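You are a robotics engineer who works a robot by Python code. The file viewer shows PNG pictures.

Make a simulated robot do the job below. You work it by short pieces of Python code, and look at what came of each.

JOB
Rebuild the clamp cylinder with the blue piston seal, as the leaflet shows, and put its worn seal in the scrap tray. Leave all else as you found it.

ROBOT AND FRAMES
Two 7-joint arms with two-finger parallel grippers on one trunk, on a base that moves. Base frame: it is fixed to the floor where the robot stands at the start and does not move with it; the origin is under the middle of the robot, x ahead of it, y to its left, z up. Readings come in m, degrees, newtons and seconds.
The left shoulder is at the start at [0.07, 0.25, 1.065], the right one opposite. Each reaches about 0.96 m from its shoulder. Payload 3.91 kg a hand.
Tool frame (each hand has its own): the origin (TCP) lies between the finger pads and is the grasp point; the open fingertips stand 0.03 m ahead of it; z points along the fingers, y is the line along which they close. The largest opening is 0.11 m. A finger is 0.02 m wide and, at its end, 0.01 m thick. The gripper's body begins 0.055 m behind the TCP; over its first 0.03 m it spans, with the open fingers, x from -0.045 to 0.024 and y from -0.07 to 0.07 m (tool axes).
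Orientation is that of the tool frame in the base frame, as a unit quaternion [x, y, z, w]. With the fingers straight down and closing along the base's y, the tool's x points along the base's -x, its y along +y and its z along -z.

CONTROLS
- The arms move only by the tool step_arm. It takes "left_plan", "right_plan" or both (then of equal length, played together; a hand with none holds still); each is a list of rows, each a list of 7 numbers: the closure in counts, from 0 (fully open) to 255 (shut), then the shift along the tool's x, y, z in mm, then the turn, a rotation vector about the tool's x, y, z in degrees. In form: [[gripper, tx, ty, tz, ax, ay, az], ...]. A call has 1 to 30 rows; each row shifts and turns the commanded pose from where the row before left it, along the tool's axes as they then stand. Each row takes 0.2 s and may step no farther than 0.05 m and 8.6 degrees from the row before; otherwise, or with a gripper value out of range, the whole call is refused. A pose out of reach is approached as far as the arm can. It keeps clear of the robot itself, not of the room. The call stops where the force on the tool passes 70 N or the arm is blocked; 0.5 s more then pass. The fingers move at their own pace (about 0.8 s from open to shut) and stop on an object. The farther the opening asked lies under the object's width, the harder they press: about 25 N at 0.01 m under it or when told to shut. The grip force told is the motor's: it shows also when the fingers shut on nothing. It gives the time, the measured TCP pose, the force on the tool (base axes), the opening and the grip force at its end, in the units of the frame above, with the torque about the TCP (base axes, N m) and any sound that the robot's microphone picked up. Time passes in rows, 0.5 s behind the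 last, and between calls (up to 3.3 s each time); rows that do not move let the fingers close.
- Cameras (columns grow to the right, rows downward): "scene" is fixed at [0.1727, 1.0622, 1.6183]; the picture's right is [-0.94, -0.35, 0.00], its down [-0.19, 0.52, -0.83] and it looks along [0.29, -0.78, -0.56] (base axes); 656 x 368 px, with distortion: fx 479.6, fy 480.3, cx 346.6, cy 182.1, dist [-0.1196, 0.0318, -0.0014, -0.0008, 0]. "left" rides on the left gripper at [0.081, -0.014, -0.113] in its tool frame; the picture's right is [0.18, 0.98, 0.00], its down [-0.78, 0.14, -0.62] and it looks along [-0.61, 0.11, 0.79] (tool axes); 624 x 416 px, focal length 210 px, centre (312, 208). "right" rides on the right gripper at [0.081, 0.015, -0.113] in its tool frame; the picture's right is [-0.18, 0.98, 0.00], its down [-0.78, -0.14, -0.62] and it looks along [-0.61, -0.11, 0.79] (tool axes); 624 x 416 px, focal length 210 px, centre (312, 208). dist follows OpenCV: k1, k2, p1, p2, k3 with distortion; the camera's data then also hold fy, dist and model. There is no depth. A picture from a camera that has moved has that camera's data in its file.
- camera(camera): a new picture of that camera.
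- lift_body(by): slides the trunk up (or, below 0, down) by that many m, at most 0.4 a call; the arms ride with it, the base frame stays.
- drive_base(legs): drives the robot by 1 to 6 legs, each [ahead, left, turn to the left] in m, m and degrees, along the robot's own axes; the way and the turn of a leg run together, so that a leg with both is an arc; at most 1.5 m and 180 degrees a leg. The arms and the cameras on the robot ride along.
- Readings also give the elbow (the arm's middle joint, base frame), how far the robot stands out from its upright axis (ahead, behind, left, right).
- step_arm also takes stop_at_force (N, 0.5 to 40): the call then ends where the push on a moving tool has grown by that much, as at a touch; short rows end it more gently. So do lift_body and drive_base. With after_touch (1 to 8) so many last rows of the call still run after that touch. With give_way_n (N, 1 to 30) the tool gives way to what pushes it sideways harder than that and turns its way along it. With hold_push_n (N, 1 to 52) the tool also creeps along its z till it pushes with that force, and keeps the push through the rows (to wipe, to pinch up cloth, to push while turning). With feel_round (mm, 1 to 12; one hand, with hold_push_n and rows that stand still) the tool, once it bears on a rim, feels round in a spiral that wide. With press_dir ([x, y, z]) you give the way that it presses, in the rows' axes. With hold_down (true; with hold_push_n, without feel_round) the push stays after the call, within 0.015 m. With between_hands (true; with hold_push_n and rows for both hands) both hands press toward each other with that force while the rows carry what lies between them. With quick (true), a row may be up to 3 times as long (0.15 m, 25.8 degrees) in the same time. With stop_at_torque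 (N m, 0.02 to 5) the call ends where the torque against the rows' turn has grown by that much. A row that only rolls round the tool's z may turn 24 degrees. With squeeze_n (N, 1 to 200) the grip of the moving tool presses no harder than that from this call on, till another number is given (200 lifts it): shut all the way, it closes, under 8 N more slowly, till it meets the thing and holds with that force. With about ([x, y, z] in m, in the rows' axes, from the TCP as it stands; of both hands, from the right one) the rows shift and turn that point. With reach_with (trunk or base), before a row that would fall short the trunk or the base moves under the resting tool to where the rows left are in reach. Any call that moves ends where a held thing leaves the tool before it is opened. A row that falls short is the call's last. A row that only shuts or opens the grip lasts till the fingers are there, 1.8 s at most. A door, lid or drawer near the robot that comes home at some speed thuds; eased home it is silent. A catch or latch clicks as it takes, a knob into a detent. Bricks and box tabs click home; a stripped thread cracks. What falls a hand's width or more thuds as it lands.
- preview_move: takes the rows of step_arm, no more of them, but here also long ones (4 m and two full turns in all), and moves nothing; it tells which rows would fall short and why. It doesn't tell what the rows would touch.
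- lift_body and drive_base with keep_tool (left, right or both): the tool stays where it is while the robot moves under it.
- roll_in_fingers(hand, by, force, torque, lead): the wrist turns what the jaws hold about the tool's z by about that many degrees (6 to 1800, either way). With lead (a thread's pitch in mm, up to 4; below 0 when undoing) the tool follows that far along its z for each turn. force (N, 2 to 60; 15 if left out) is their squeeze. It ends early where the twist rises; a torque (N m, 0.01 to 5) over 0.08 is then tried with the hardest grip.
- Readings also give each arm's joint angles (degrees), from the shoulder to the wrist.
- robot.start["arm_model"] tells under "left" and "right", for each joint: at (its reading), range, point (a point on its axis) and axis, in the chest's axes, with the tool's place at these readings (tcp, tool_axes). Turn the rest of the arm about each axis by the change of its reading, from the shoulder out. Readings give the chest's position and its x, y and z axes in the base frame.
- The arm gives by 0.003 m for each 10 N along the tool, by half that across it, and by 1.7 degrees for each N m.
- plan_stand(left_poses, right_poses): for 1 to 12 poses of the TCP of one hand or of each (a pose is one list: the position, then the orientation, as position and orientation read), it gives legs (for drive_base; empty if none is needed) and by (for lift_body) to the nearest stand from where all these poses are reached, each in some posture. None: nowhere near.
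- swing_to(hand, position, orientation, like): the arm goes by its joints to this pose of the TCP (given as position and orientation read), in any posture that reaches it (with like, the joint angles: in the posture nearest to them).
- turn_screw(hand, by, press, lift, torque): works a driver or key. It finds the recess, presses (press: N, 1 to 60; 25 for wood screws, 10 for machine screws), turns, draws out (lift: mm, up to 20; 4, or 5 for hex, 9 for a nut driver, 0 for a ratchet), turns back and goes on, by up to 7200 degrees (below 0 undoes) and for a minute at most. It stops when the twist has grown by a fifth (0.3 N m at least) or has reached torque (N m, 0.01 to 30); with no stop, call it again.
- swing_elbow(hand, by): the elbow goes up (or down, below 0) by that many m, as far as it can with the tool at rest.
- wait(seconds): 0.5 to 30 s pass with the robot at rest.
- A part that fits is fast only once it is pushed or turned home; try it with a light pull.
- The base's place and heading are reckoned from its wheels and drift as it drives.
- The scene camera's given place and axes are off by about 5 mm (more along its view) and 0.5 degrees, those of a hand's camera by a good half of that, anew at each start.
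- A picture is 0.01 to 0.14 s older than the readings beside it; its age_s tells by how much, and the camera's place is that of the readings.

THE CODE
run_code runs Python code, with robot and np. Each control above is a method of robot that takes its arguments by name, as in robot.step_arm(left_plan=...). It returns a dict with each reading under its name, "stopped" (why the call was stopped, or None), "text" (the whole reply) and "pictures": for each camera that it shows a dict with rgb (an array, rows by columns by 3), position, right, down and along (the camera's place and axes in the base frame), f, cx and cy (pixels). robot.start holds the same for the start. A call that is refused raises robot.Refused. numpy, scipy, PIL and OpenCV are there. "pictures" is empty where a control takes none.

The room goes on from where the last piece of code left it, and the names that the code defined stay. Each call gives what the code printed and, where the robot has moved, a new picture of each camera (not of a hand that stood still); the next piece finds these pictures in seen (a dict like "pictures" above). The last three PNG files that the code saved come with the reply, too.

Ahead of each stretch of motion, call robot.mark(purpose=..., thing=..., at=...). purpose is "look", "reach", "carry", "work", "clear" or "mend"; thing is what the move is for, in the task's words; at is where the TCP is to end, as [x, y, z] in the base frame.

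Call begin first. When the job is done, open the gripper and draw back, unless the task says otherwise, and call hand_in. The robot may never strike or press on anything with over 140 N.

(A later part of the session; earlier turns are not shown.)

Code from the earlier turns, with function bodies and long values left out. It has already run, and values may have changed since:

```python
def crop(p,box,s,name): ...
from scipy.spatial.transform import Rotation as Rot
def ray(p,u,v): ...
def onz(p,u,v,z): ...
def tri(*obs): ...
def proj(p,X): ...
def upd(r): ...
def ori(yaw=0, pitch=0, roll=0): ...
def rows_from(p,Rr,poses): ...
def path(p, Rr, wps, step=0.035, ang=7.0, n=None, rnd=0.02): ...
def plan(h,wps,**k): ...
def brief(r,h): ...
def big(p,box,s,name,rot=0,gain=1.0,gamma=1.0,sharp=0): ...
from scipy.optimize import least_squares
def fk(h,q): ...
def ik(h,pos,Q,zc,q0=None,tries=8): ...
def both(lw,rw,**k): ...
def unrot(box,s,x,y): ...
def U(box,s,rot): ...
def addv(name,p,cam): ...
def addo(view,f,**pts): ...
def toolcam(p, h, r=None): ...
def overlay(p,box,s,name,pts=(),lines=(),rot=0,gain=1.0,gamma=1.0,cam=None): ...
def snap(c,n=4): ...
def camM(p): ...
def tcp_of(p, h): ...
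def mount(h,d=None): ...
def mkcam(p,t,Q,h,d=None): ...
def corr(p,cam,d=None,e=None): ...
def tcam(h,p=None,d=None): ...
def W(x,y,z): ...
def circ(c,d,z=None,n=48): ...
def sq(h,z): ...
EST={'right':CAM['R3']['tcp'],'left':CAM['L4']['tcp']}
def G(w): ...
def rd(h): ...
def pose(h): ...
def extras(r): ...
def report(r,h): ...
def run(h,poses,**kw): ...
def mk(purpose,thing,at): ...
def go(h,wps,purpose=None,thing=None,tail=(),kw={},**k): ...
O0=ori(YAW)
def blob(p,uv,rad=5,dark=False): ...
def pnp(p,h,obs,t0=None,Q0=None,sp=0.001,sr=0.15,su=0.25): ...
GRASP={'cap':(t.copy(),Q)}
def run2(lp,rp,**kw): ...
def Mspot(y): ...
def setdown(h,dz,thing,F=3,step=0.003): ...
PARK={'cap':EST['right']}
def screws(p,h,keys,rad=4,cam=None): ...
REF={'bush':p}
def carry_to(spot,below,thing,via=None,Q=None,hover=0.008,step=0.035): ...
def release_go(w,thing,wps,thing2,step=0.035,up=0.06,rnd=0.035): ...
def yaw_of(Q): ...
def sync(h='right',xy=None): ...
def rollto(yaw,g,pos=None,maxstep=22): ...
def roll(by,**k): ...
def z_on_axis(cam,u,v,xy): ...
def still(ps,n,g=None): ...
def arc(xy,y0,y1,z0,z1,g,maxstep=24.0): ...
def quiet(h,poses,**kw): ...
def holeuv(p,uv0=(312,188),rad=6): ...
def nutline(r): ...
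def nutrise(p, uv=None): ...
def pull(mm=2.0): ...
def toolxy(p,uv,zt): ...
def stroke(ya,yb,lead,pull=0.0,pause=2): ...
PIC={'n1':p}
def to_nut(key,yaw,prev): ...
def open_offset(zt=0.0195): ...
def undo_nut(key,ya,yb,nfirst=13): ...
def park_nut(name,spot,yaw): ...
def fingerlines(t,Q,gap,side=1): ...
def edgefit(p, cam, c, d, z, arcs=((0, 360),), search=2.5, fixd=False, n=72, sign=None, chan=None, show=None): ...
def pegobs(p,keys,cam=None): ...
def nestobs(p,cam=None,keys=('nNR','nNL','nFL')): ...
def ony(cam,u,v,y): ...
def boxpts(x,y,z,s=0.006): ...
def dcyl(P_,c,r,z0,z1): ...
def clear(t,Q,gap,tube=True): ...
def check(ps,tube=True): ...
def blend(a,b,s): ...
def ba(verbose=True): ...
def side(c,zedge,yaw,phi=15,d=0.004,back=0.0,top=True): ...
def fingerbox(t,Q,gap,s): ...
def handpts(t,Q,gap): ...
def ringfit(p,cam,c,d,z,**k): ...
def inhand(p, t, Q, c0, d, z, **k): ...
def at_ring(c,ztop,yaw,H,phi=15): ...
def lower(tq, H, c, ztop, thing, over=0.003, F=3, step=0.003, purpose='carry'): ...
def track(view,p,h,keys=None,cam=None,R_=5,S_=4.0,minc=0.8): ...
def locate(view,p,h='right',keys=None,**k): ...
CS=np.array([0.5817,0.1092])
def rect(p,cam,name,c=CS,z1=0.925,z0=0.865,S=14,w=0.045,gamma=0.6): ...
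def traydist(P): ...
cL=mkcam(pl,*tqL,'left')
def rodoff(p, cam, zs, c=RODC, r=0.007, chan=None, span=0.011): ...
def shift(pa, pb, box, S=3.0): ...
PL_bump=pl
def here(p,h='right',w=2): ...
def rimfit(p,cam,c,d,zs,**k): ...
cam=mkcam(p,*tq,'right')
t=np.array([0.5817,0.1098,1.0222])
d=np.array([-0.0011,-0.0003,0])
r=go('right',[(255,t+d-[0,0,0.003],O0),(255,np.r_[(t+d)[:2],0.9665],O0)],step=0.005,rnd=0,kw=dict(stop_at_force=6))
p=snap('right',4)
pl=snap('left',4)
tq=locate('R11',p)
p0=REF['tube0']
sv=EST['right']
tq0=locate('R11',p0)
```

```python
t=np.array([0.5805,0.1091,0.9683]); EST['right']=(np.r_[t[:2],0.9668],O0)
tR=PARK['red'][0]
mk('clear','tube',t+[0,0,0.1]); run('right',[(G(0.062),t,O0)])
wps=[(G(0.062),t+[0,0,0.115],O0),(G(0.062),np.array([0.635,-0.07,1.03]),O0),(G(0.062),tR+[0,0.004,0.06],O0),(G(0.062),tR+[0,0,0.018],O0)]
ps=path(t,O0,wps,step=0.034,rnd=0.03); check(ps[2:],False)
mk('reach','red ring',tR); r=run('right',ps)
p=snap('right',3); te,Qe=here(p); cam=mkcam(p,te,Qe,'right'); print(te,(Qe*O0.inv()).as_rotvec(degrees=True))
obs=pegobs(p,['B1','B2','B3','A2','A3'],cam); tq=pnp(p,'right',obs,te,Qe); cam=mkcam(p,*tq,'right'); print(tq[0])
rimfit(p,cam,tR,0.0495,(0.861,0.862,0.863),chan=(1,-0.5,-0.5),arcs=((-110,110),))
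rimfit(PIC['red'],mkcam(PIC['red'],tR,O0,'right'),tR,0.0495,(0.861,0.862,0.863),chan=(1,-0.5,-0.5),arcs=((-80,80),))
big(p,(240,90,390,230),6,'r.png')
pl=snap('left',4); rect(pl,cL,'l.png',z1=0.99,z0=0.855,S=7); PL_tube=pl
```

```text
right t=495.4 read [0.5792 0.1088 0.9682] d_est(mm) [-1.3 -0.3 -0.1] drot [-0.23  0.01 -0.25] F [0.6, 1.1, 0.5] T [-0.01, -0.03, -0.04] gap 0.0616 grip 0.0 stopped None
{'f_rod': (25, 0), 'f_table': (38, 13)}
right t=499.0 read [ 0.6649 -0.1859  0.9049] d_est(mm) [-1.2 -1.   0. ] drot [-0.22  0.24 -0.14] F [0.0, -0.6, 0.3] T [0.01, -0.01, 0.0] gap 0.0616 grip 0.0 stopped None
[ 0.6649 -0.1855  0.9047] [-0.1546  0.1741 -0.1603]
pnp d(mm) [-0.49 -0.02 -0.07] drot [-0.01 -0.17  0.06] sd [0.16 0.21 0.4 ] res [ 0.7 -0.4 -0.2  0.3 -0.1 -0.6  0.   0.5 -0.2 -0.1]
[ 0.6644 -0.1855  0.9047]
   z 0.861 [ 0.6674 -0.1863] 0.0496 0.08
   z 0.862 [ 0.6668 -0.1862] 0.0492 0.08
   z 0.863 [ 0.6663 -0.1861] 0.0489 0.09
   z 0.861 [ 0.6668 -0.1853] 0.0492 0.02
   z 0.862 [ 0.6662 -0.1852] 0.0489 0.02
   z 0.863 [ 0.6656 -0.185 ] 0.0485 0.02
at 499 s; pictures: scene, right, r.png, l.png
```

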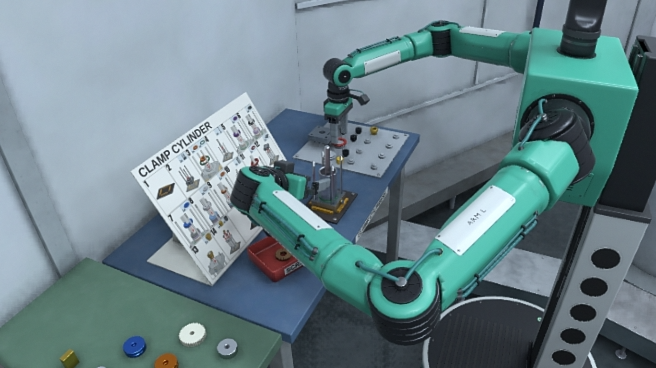

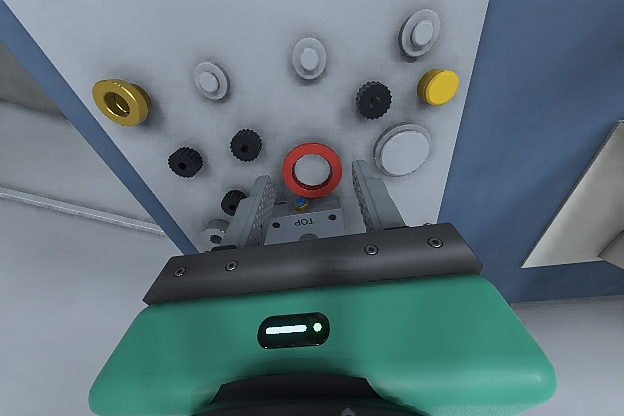

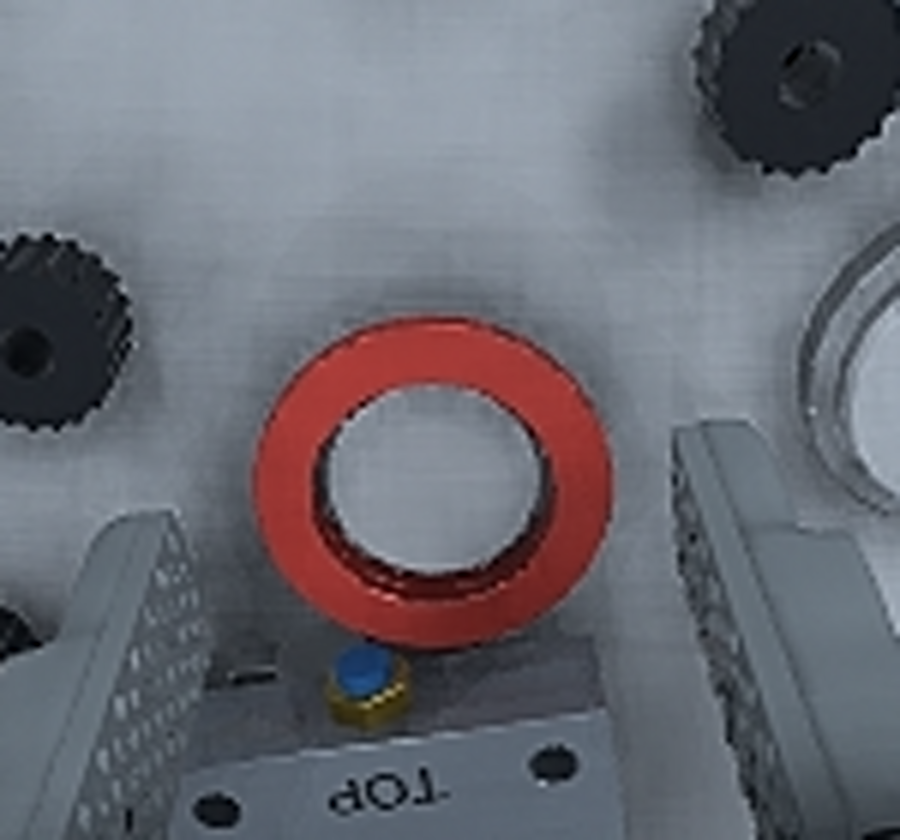

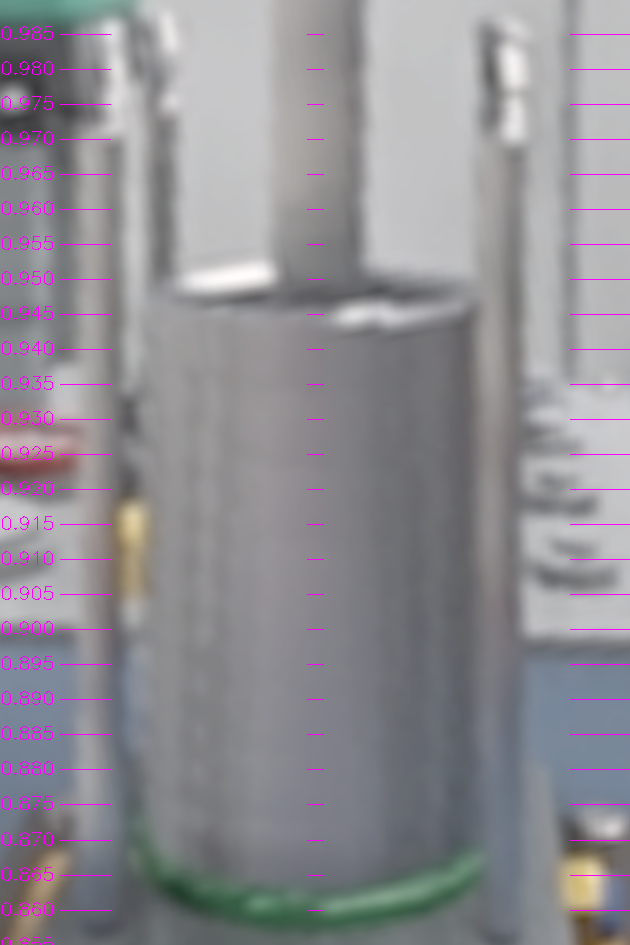

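```python
EST['right']=(tq[0].copy(),O0)
tg=np.array([0.6667,-0.1860,0.8862])
r=go('right',[(G(0.060),tg,O0)],'reach','red ring',step=0.009,tail=(255,255))
assert 0.047<r['right_finger_gap']<0.051
p=snap('right',3); REF['red2']=p; te,Qe=here(p); cam=mkcam(p,te,Qe,'right')
obs=pegobs(p,['B1','B2','B3','A2'],cam); tq=pnp(p,'right',obs,te,Qe); cam=mkcam(p,*tq,'right'); print(tq[0])
rimfit(p,cam,tR,0.0495,(0.861,0.862,0.863),chan=(1,-0.5,-0.5),arcs=((-80,80),))
print(shift(PIC['red'],p,(284,152,342,205)))
big(p,(240,90,390,230),6,'r.png')
```

```text
right t=501.0 read [ 0.6674 -0.1848  0.8872] d_est(mm) [0.7 1.2 1. ] drot [-0.23  0.12 -0.14] F [0.2, 0.0, -0.5] T [0.01, -0.04, -0.01] gap 0.0487 grip 24.6 stopped None
pnp d(mm) [ 0.05  0.19 -0.  ] drot [ 0.02  0.07 -0.09] sd [0.12 0.16 0.29] res [-0.1 -0.3 -0.3  1.5  0.1 -0.1  0.2 -0.1]
[ 0.6674 -0.1856  0.8868]
   z 0.861 [ 0.6672 -0.1862] 0.0497 0.08
   z 0.862 [ 0.6666 -0.186 ] 0.0494 0.08
   z 0.863 [ 0.6661 -0.1859] 0.049 0.05
(array([ 0.2, -0.7]), np.float64(0.952))
at 501 s; pictures: scene, right, r.png
```

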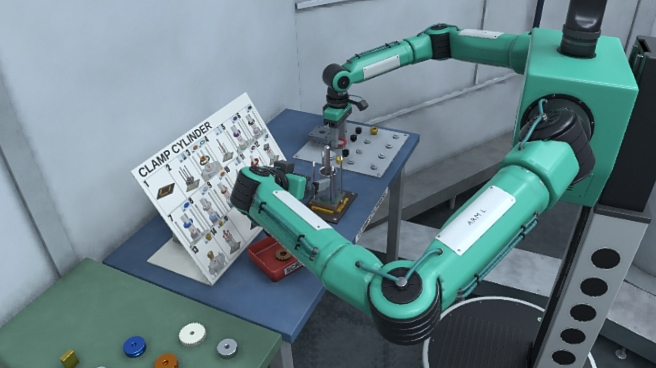

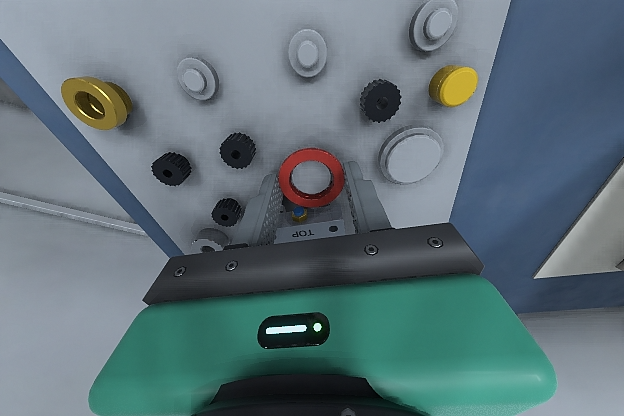

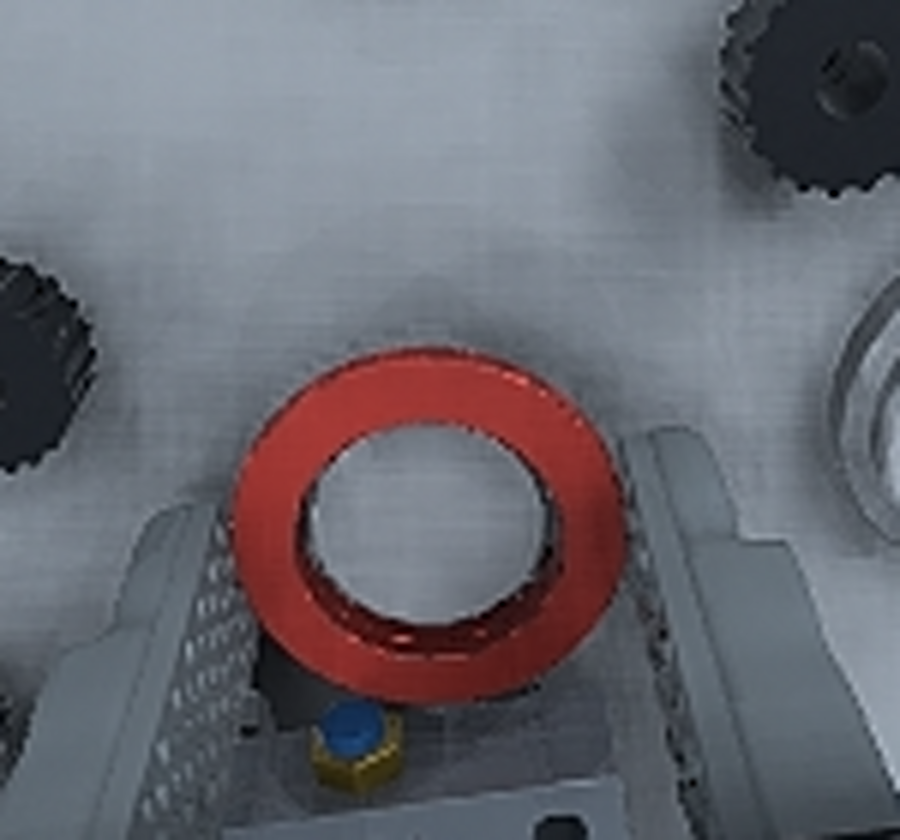

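```python
t=tq[0].copy(); EST['right']=(t,O0); HR=np.array([-0.0005,-0.0005])
CR=np.array([0.5812,0.1092])-HR
wps=[(255,t+[0,0,0.07],O0),(255,np.array([0.62,-0.03,1.06]),O0),(255,np.r_[CR,1.10],O0),(255,np.r_[CR,1.04],O0),(255,np.r_[CR,0.9865],O0)]
ps=path(t,O0,wps,step=0.03,rnd=0.025); check(ps[3:],False)
for g,a,b in ps:
    dd=np.linalg.norm(a[:2]-CR)
    if dd<0.075: print(a.round(4),'bottom',round(a[2]-0.035,4),'dist',round(dd,4)); assert dd<0.003 or a[2]-0.035>1.035
mk('carry','red ring',np.r_[CR,0.9776]); r=run('right',ps)
p=snap('right',4); pl=snap('left',4)
tq=locate('R11',p); print(tq[0]); cam=mkcam(p,*tq,'right')
print(shift(REF['red2'],p,(284,150,342,170)))
rimfit(p,cam,tq[0],0.0495,(tq[0][2]-0.0255,),chan=(1,-0.5,-0.5),arcs=((-80,-25),(25,80),(110,250)))
rect(pl,cL,'l.png',z1=0.985,z0=0.925,S=12); overlay(p,(240,70,390,230),6,'r.png',cam=cam)
```

```text
{'f_rod': (12, 13), 'f_tie': (13, 15), 'b_rod': (24, 15)}
[0.6009 0.0398 1.08  ] bottom 1.045 dist 0.0724
[0.5934 0.067  1.0878] bottom 1.0528 dist 0.0442
[0.5861 0.0936 1.0947] bottom 1.0597 dist 0.0167
[0.5821 0.1083 1.0855] bottom 1.0505 dist 0.0015
[0.5817 0.1097 1.0582] bottom 1.0232 dist 0.0
[0.5817 0.1097 1.0289] bottom 0.9939 dist 0.0
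[0.5817 0.1097 0.9997] bottom 0.9647 dist 0.0
[0.5817 0.1097 0.9865] bottom 0.9515 dist 0.0
right t=505.3 read [0.5831 0.1104 0.9861] d_est(mm) [ 1.4  0.7 -0.4] drot [-0.34  0.01 -0.25] F [-0.1, 0.3, 0.1] T [-0.02, -0.02, 0.02] gap 0.0487 grip 25.1 stopped None
tracked ['tFR', 'nFL', 'nNL', 'nNR']
pnp d(mm) [ 0.5  -0.13 -0.76] drot [-0.08  0.12  0.01] sd [0.35 0.22 0.36] res [ 0.   0.2 -0.2 -0.3 -0.1  0.1  0.2 -0.1]
  true-est mm [ 1.2  0.3 -1.1] rot [-0.23  0.14 -0.12]
[0.5829 0.11   0.9854]
(array([ 3., -3.]), np.float64(-0.255))
   z 0.9599 [0.582  0.1096] 0.0502 0.21
at 505 s; pictures: scene, right, l.png, r.png
```

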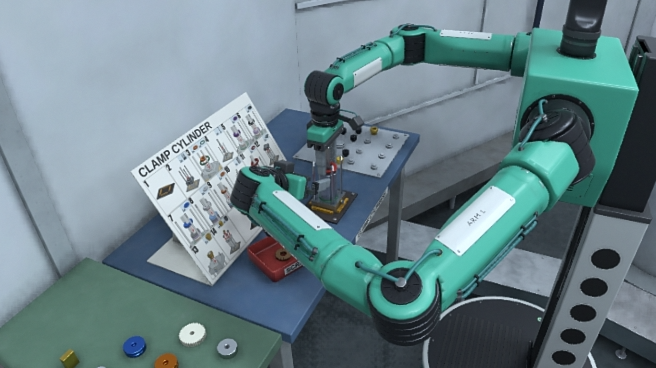

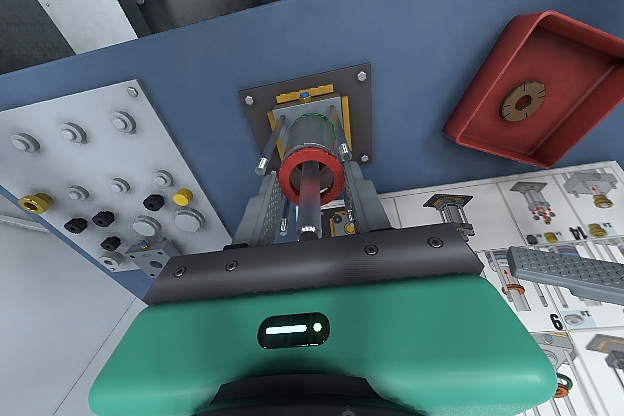

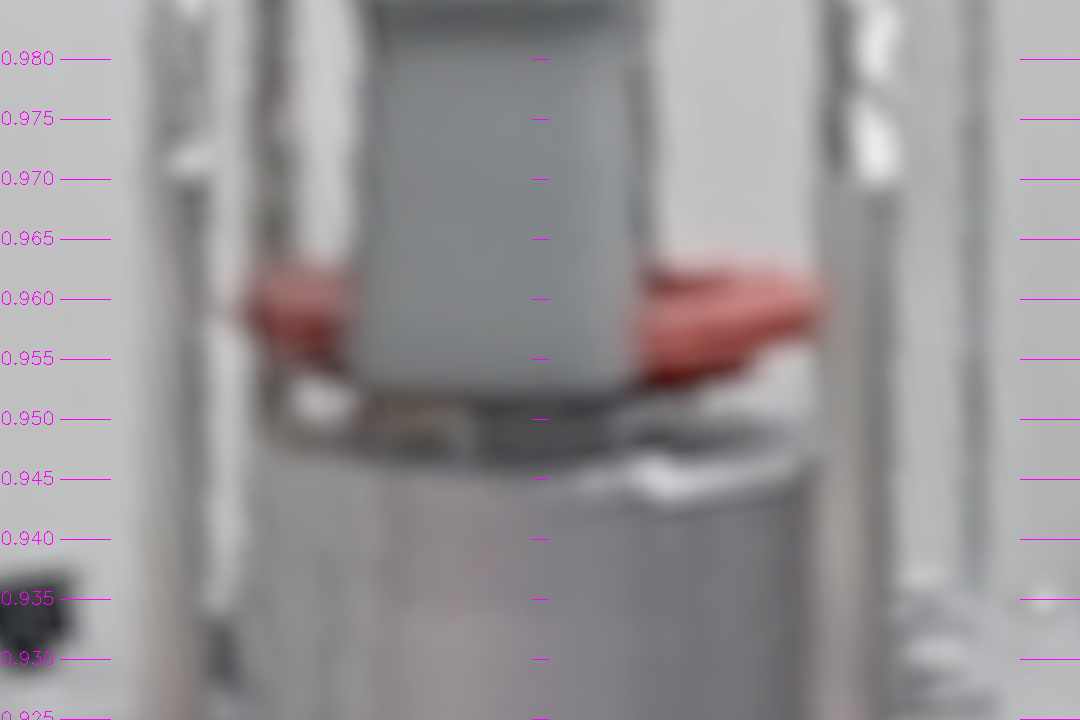

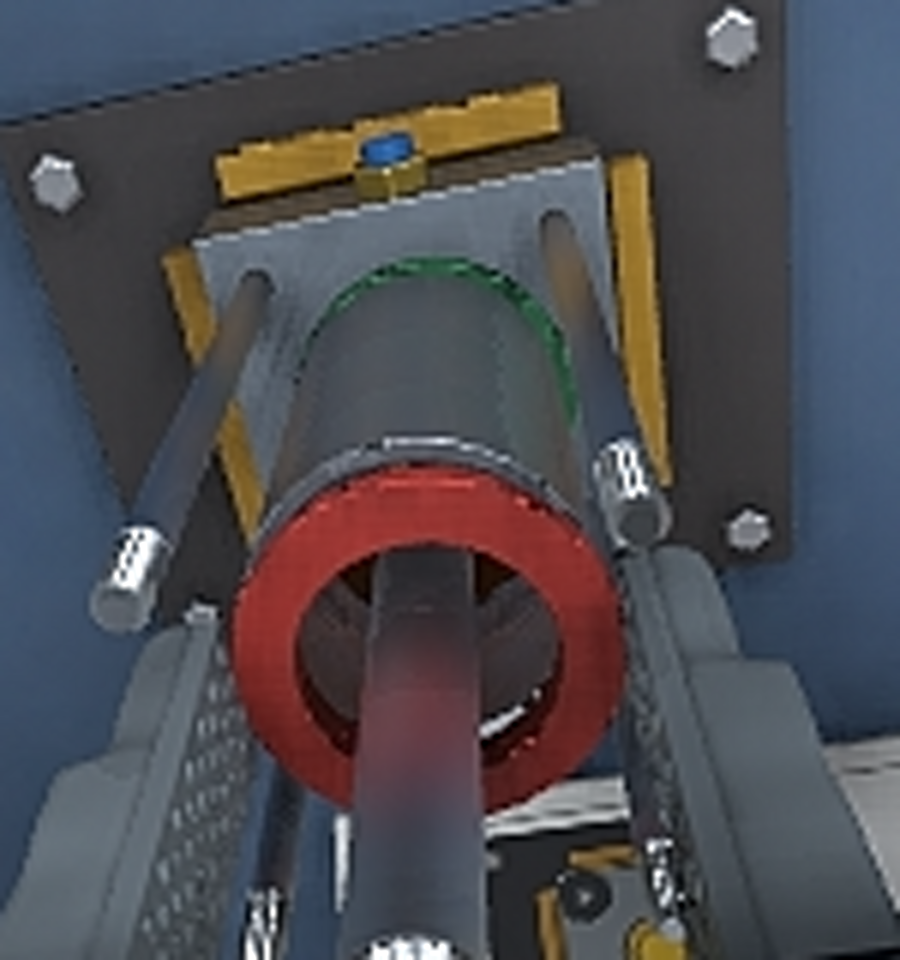

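```python
ct,dd,e=edgefit(p,cam,CS,0.0475,0.9475,arcs=((135,240),),fixd=True,search=1.5); print(ct,e)
cr,dd,e=edgefit(p,cam,tq[0],0.0497,tq[0][2]-0.0255,arcs=((-80,-25),(25,80),(110,250)),chan=(1,-0.5,-0.5),fixd=True); print(cr,e)
rodoff(p,cam,np.arange(0.885,0.915,0.001),c=CS,r=0.0238,span=0.03)
overlay(p,(270,130,355,215),10,'r.png',cam=cam,lines=[circ(ct,0.0475,0.9475),circ(cr,0.0497,tq[0][2]-0.0255)])
```

```text
[0.5812 0.1089] 0.09606349834033268
[0.5818 0.1098] 0.3188895470035106
  edges mm -26.6 25.55 mid -0.52 lat [-0.26 -0.97]
at 505 s; pictures: r.png
```

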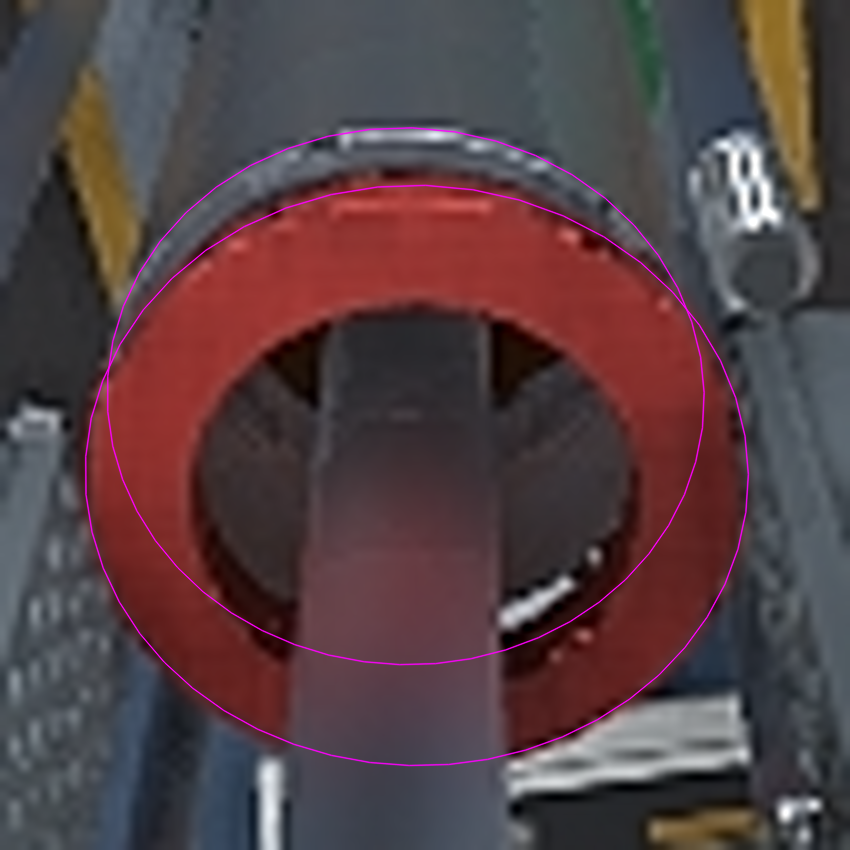

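```python
t=tq[0].copy(); EST['right']=(t,O0); d=np.array([-0.0006,-0.0007,0])
r=go('right',[(255,t+d-[0,0,0.002],O0),(255,np.r_[(t+d)[:2],0.9745],O0)],step=0.003,rnd=0,kw=dict(stop_at_force=5))
if r['stopped']: EST['right']=(np.r_[(t+d)[:2],rd('right')[0][2]],O0)
p=snap('right',4); pl=snap('left',4)
tq=locate('R11',p); print(tq[0]); cam=mkcam(p,*tq,'right')
sv=EST['right']; EST['right']=GRASP['red']; tq0=locate('R11',REF['red0']); EST['right']=sv; print('orig',tq0[0])
for P_,T_ in ((REF['red0'],tq0),(p,tq)): rimfit(P_,mkcam(P_,*T_,'right'),CS,0.0495,(0.9515,),chan=(1,-0.5,-0.5),arcs=((-80,-25),(25,80),(110,250)))
rect(pl,cL,'l.png',z1=0.985,z0=0.925,S=12); big(p,(240,90,390,230),6,'r.png')
```

```text
right t=507.0 read [0.5837 0.1079 0.9785] d_est(mm) [ 1.4 -1.4  4. ] drot [-0.34  0.01 -0.25] F [-0.2, -0.1, -0.3] T [0.01, 0.02, 0.03] gap 0.0487 grip 25.6 stopped stopped in row 5 (right hand): the force on the tool changed by as much as was asked; the commanded pose now lies on the row's line, as far along as the tool got
  >> ["stopped in row 5 (right hand): the force on the tool changed by as much as was asked; the commanded pose now lies on the row's line, as far along as the tool got"]
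tracked ['nFL', 'nNL', 'nNR']
pnp d(mm) [-0.11 -0.1  -2.07] drot [-0.02  0.02  0.01] sd [0.35 0.36 0.54] res [-0.  -0.2 -0.1  0.1  0.1 -0. ]
  true-est mm [ 0.4 -0.4 -2.3] rot [-0.16  0.06 -0.11]
[0.5827 0.1089 0.9762]
tracked ['nFL', 'nNL', 'nNR']
pnp d(mm) [ 0.05 -0.49 -1.02] drot [-0.04 -0.01  0.14] sd [0.35 0.37 0.52] res [ 0.2 -0.1 -0.2  0.1  0.   0. ]
  true-est mm [-0.  -0.2 -0.5] rot [-0.19  0.03  0.16]
orig [0.5812 0.1092 0.9771]
   z 0.9515 [0.5808 0.109 ] 0.0501 0.13
   z 0.9515 [0.5814 0.1087] 0.05 0.22
at 507 s; pictures: scene, right, l.png, r.png
```

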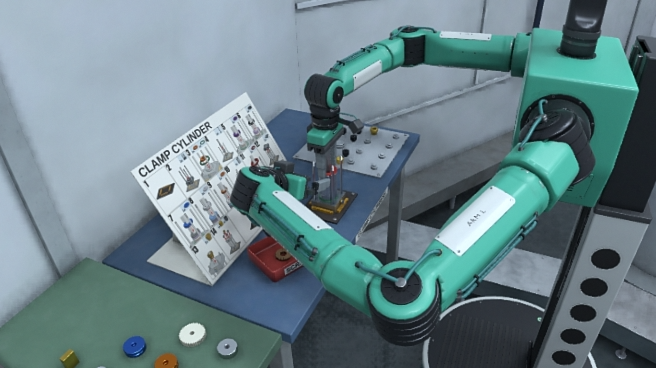

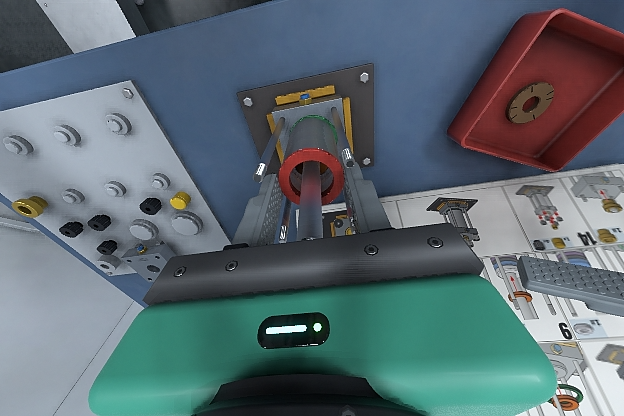

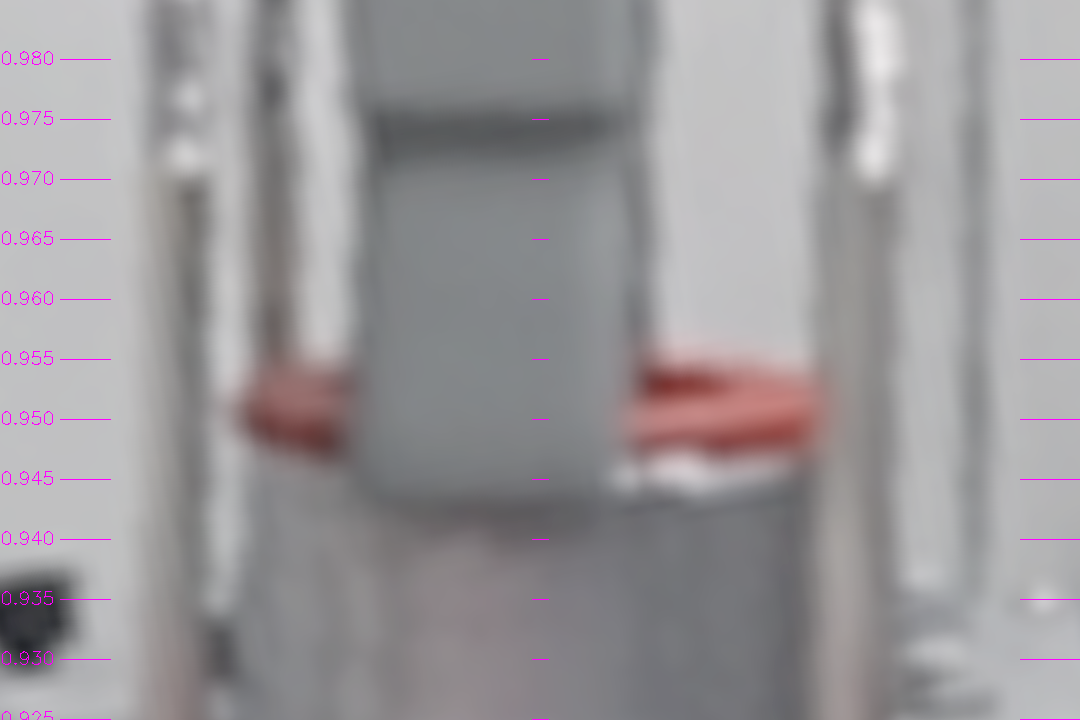

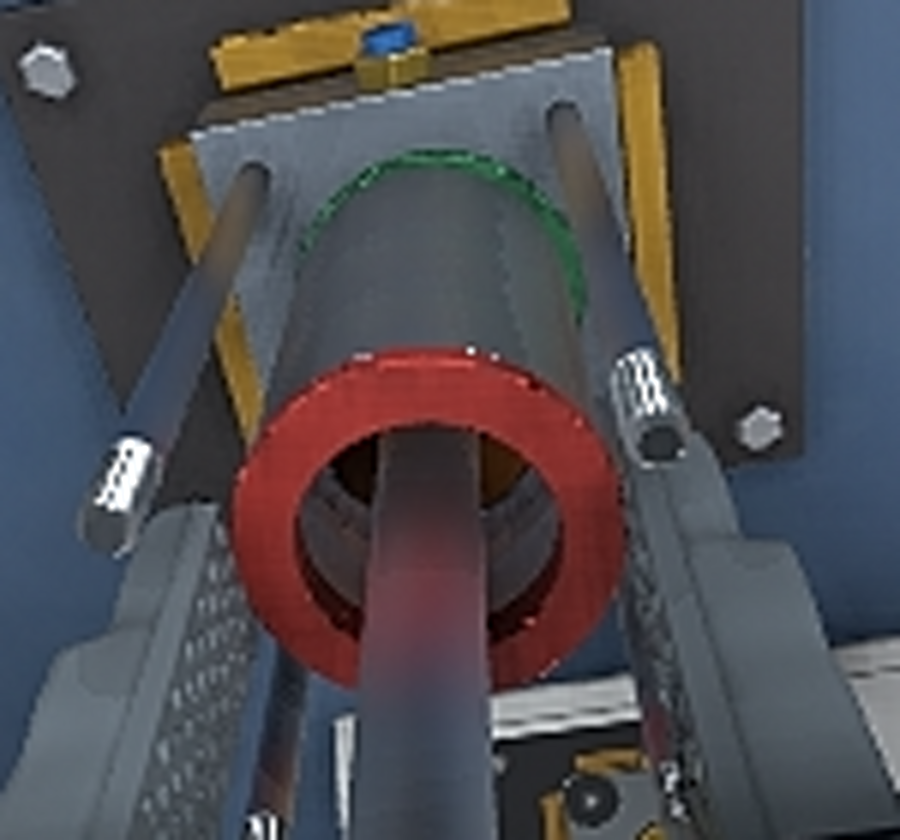

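```python
t=np.array([0.5827,0.1088,0.977]); EST['right']=(t,O0)
tH=PARK['head'][0]
mk('clear','red ring',t+[0,0,0.1]); run('right',[(G(0.064),t,O0)])
wps=[(G(0.064),t+[0,0,0.105],O0),(G(0.086),np.array([0.665,-0.075,1.035]),O0),(G(0.086),tH+[-0.003,0.004,0.07],O0),(G(0.086),tH+[0,0,0.026],O0)]
ps=path(t,O0,wps,step=0.034,rnd=0.03); check(ps[2:],False)
mk('reach','head cap',tH); r=run('right',ps)
p=snap('right',3); te,Qe=here(p); cam=mkcam(p,te,Qe,'right'); print(te,(Qe*O0.inv()).as_rotvec(degrees=True))
obs=pegobs(p,['B1','B2','B3','C1','C2'],cam); tq=pnp(p,'right',obs,te,Qe); cam=mkcam(p,*tq,'right'); print(tq[0])
big(p,(230,90,400,250),6,'r.png'); big(PIC['head'],(230,90,400,250),6,'r2.png'); big(REF['head0'],(230,90,400,250),6,'r3.png')
pl=snap('left',4); PL_red=pl
```

```text
right t=507.7 read [0.5835 0.108  0.9784] d_est(mm) [ 0.8 -0.8  1.4] drot [-0.34  0.24 -0.25] F [0.1, -0.1, -0.1] T [-0.02, 0.0, 0.0] gap 0.0641 grip 0.1 stopped None
{'f_rod': (27, 2)}
right t=511.5 read [ 0.7306 -0.2056  0.9114] d_est(mm) [-2.4 -1.1 -0.2] drot [-0.34  0.24 -0.25] F [0.0, -0.7, 0.7] T [-0.01, -0.01, 0.02] gap 0.0859 grip 0.1 stopped None
[ 0.7317 -0.2051  0.9116] [-0.2273  0.1479 -0.1273]
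pnp d(mm) [-0.12 -0.76 -0.51] drot [ 0.32  0.13 -0.14] sd [0.19 0.28 0.43] res [ 1.5 -0.1 -1.5  0.6  0.3 -0.3 -1.4 -0.2  0.1  0. ]
[ 0.7316 -0.2058  0.9111]
at 512 s; pictures: scene, right, r.png, r2.png, r3.png
```

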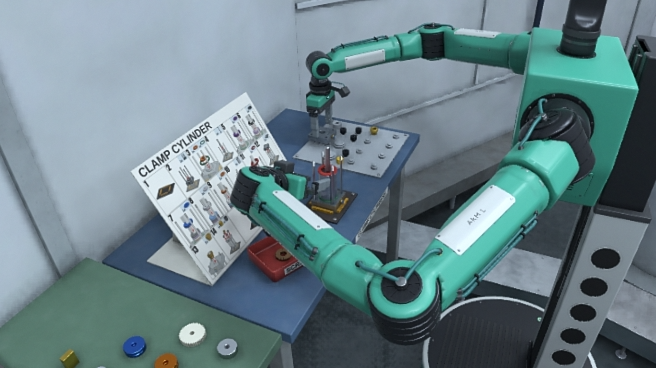

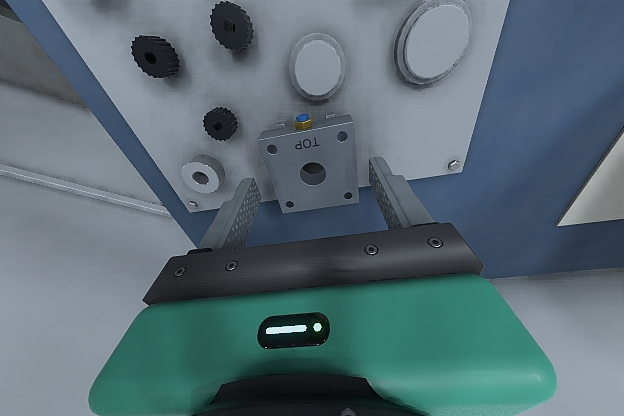

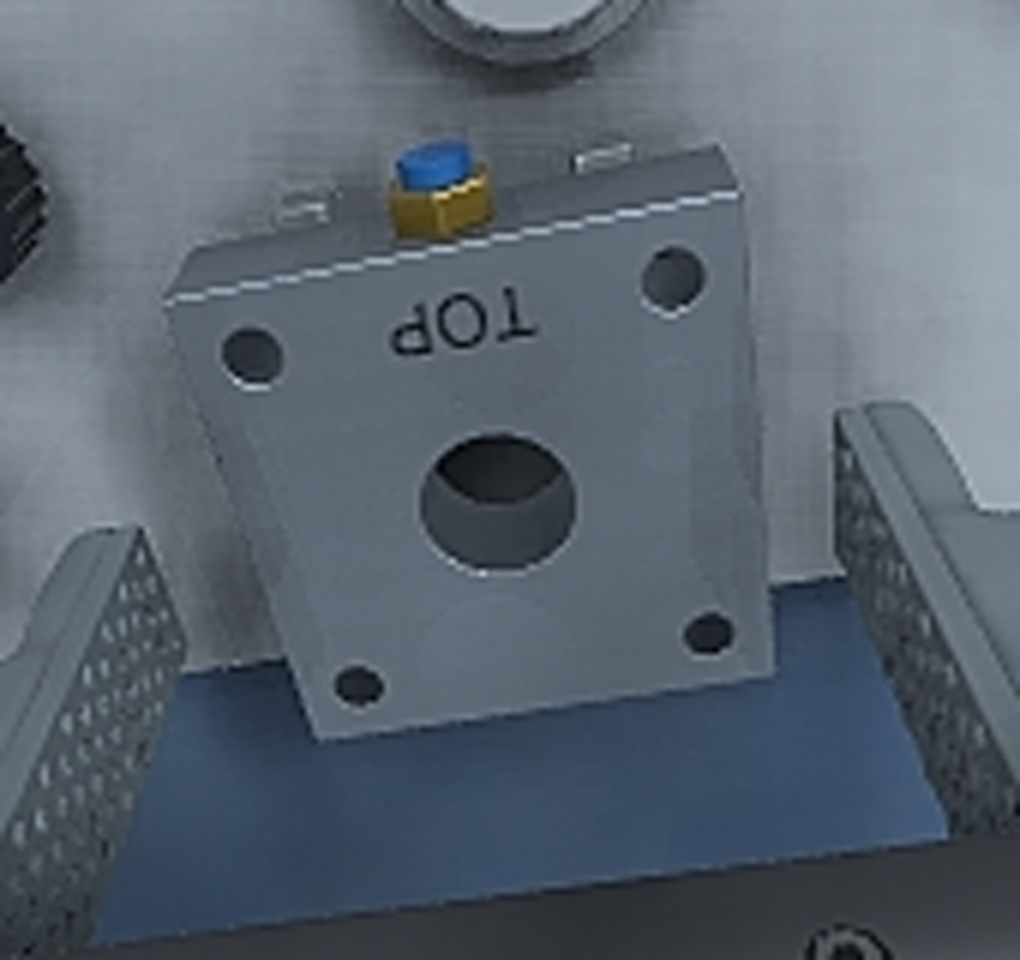

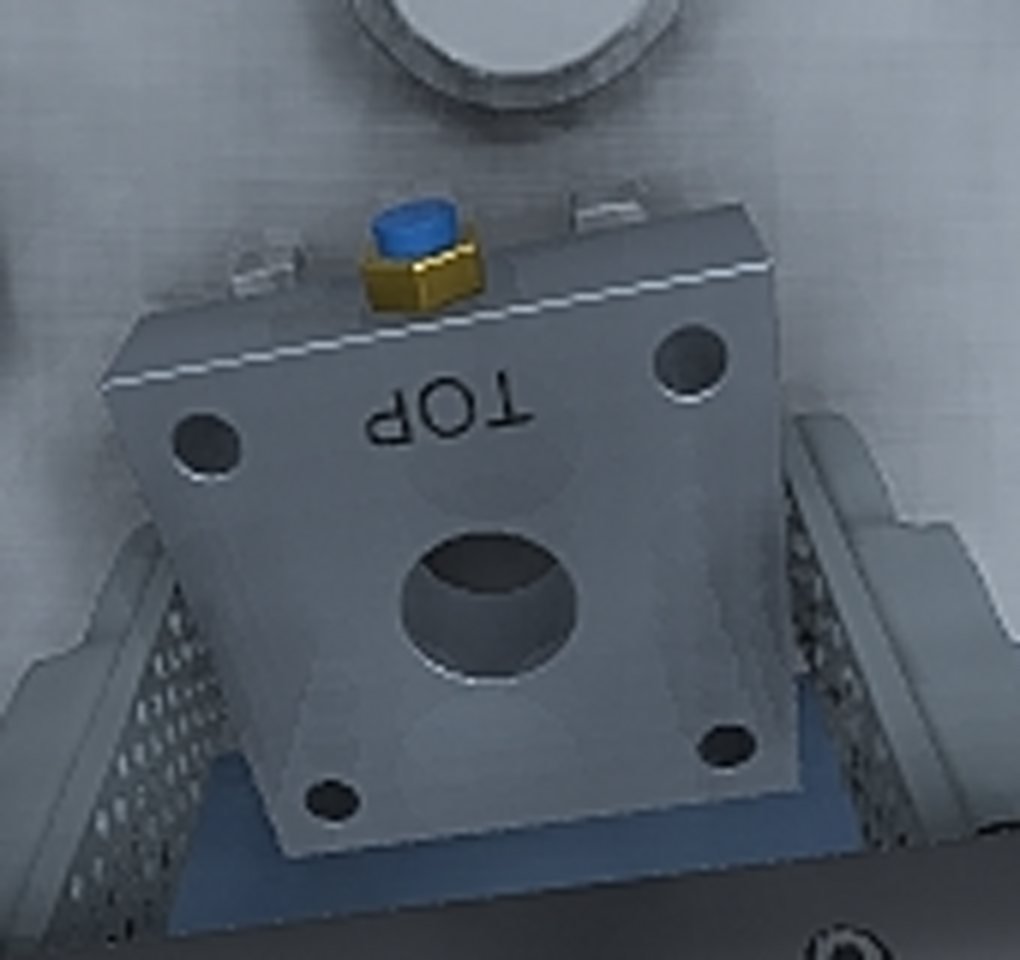

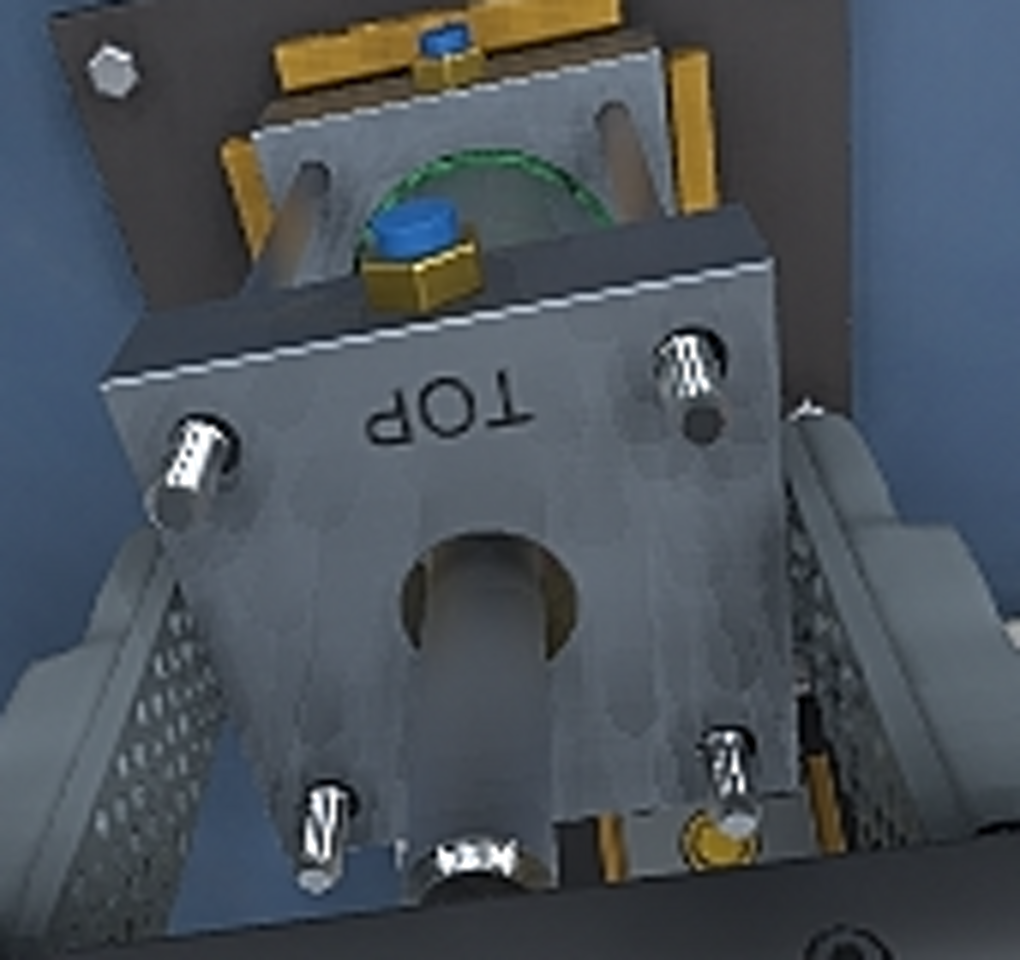

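```python
uH=U((230,90,400,250),6,0)
HM=np.array([(0.026,-0.026,0),(0.026,0.026,0),(-0.026,-0.026,0),(-0.026,0.026,0)])  # tool axes
def headfit(p,uv0,z0):
    ct=tcam('right',p); cs=[]
    for uv in uv0:
        X=onz(ct,*uv,z0); c,dd,e=edgefit(p,ct,X,0.007,z0,search=1.5); cs.append(proj(ct,np.r_[c,z0])[0])
    cs=np.array(cs)
    f=lambda x:(proj(ct,Rot.from_rotvec(x[3:]).apply(HM)+x[:3])-cs).ravel()
    o=least_squares(lambda x:np.r_[f(x)/0.1,x[3:5]/np.radians(0.5)],np.r_[0,0,z0,0,0,0],x_scale=1e-3)
    print('head in tool',(o.x[:3]*1000).round(2),np.degrees(o.x[3:]).round(2),'res',f(o.x).round(2)); return o.x,cs
x_h,_=headfit(p,[uH(253,357),uH(674,280),uH(359,686),uH(709,633)],0.038)
x_r,uvH=headfit(PIC['head'],[uH(207,445),uH(691,361),uH(332,801),uH(727,746)],0.012)
dt=tq[1].apply(x_h[:3]-x_r[:3]); print(dt, tq[0]+dt)
```

```text
head in tool [-0.68  0.63 37.63] [-0.26 -0.07 -0.42] res [ 0.01 -0.02 -0.01  0.04 -0.05  0.03  0.05 -0.06]
head in tool [-0.04 -0.37 11.96] [-0.06 -0.42 -0.23] res [-0.02  0.01  0.02  0.01  0.   -0.01 -0.   -0.01]
[ 0.0006  0.001  -0.0257] [ 0.7322 -0.2048  0.8854]
at 512 s; pictures: none, as the robot has not moved
```

```python
EST['right']=(tq[0].copy(),O0); tg=tq[0]+dt
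r=go('right',[(G(0.084),tg,O0)],'reach','head cap',step=0.011,tail=(255,255))
assert 0.067<r['right_finger_gap']<0.072
p=snap('right',3); REF['head2']=p
x_g,uvH2=headfit(p,uvH,0.012)
t=tg.copy()
CH=np.array([0.582,0.1091])-O0.apply(x_g[:3])[:2]; print(CH)
wps=[(255,t+[0,0,0.08],O0),(255,np.array([0.655,-0.04,1.08]),O0),(255,np.r_[CH,1.112],O0),(255,np.r_[CH,1.064],O0)]
ps=path(t,O0,wps,step=0.03,rnd=0.025)
for g,a,b in ps:
    dd=np.linalg.norm(a[:2]-CH)
    if dd<0.1: print(a.round(4),'bottom',round(a[2]-0.032,4),'dist',round(dd,4)); assert dd<0.003 or a[2]-0.032>1.04
mk('carry','head cap',np.r_[CH,0.984]); r=run('right',ps)
p=snap('right',4); pl=snap('left',4)
tq=locate('R11',p); print(tq[0]); cam=mkcam(p,*tq,'right')
x_g,uvH2=headfit(p,uvH2,0.012); print('head centre',tq[0]+tq[1].apply(x_g[:3]))
rect(pl,cL,'l.png',z1=1.065,z0=0.975,S=10,w=0.05); big(p,(230,70,400,240),6,'r.png')
```

```text
right t=513.5 read [ 0.7327 -0.2046  0.8862] d_est(mm) [0.5 0.2 0.8] drot [-0.11  0.   -0.02] F [-0.5, 1.1, 0.5] T [0.02, -0.07, 0.01] gap 0.0697 grip 25.0 stopped None
head in tool [ 0.2  -0.38 12.41] [ 0.05 -0.11 -0.35] res [-0.01 -0.03 -0.    0.04  0.01  0.02  0.01 -0.03]
[0.5822 0.1095]
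[0.616  0.04   1.0971] bottom 1.0651 dist 0.0773
[0.6038 0.0651 1.1025] bottom 1.0705 dist 0.0493
[0.5916 0.0902 1.1078] bottom 1.0758 dist 0.0214
[0.5836 0.1067 1.1014] bottom 1.0694 dist 0.0031
[0.5822 0.1095 1.0768] bottom 1.0448 dist 0.0
[0.5822 0.1095 1.064 ] bottom 1.032 dist 0.0
right t=517.7 read [0.5829 0.1117 1.0649] d_est(mm) [0.7 2.2 0.9] drot [-0.23  0.12 -0.14] F [0.9, 0.0, -2.2] T [0.02, 0.02, 0.0] gap 0.0697 grip 25.0 stopped None
tracked ['nNL', 'nNR']
pnp d(mm) [-0.56  0.3  -0.42] drot [0.03 0.04 0.02] sd [0.52 0.54 0.81] res [-0.1 -0.1  0.1 -0. ]
  true-est mm [-0.4  1.3  0.1] rot [-0.06  0.1  -0.06]
[0.5819 0.1108 1.0641]
head in tool [ 0.15 -0.41 12.43] [ 0.02 -0.11 -0.37] res [-0.02 -0.01  0.01  0.01  0.02  0.01 -0.01 -0.01]
head centre [0.5817 0.1104 1.0516]
at 518 s; pictures: scene, right, l.png, r.png
```

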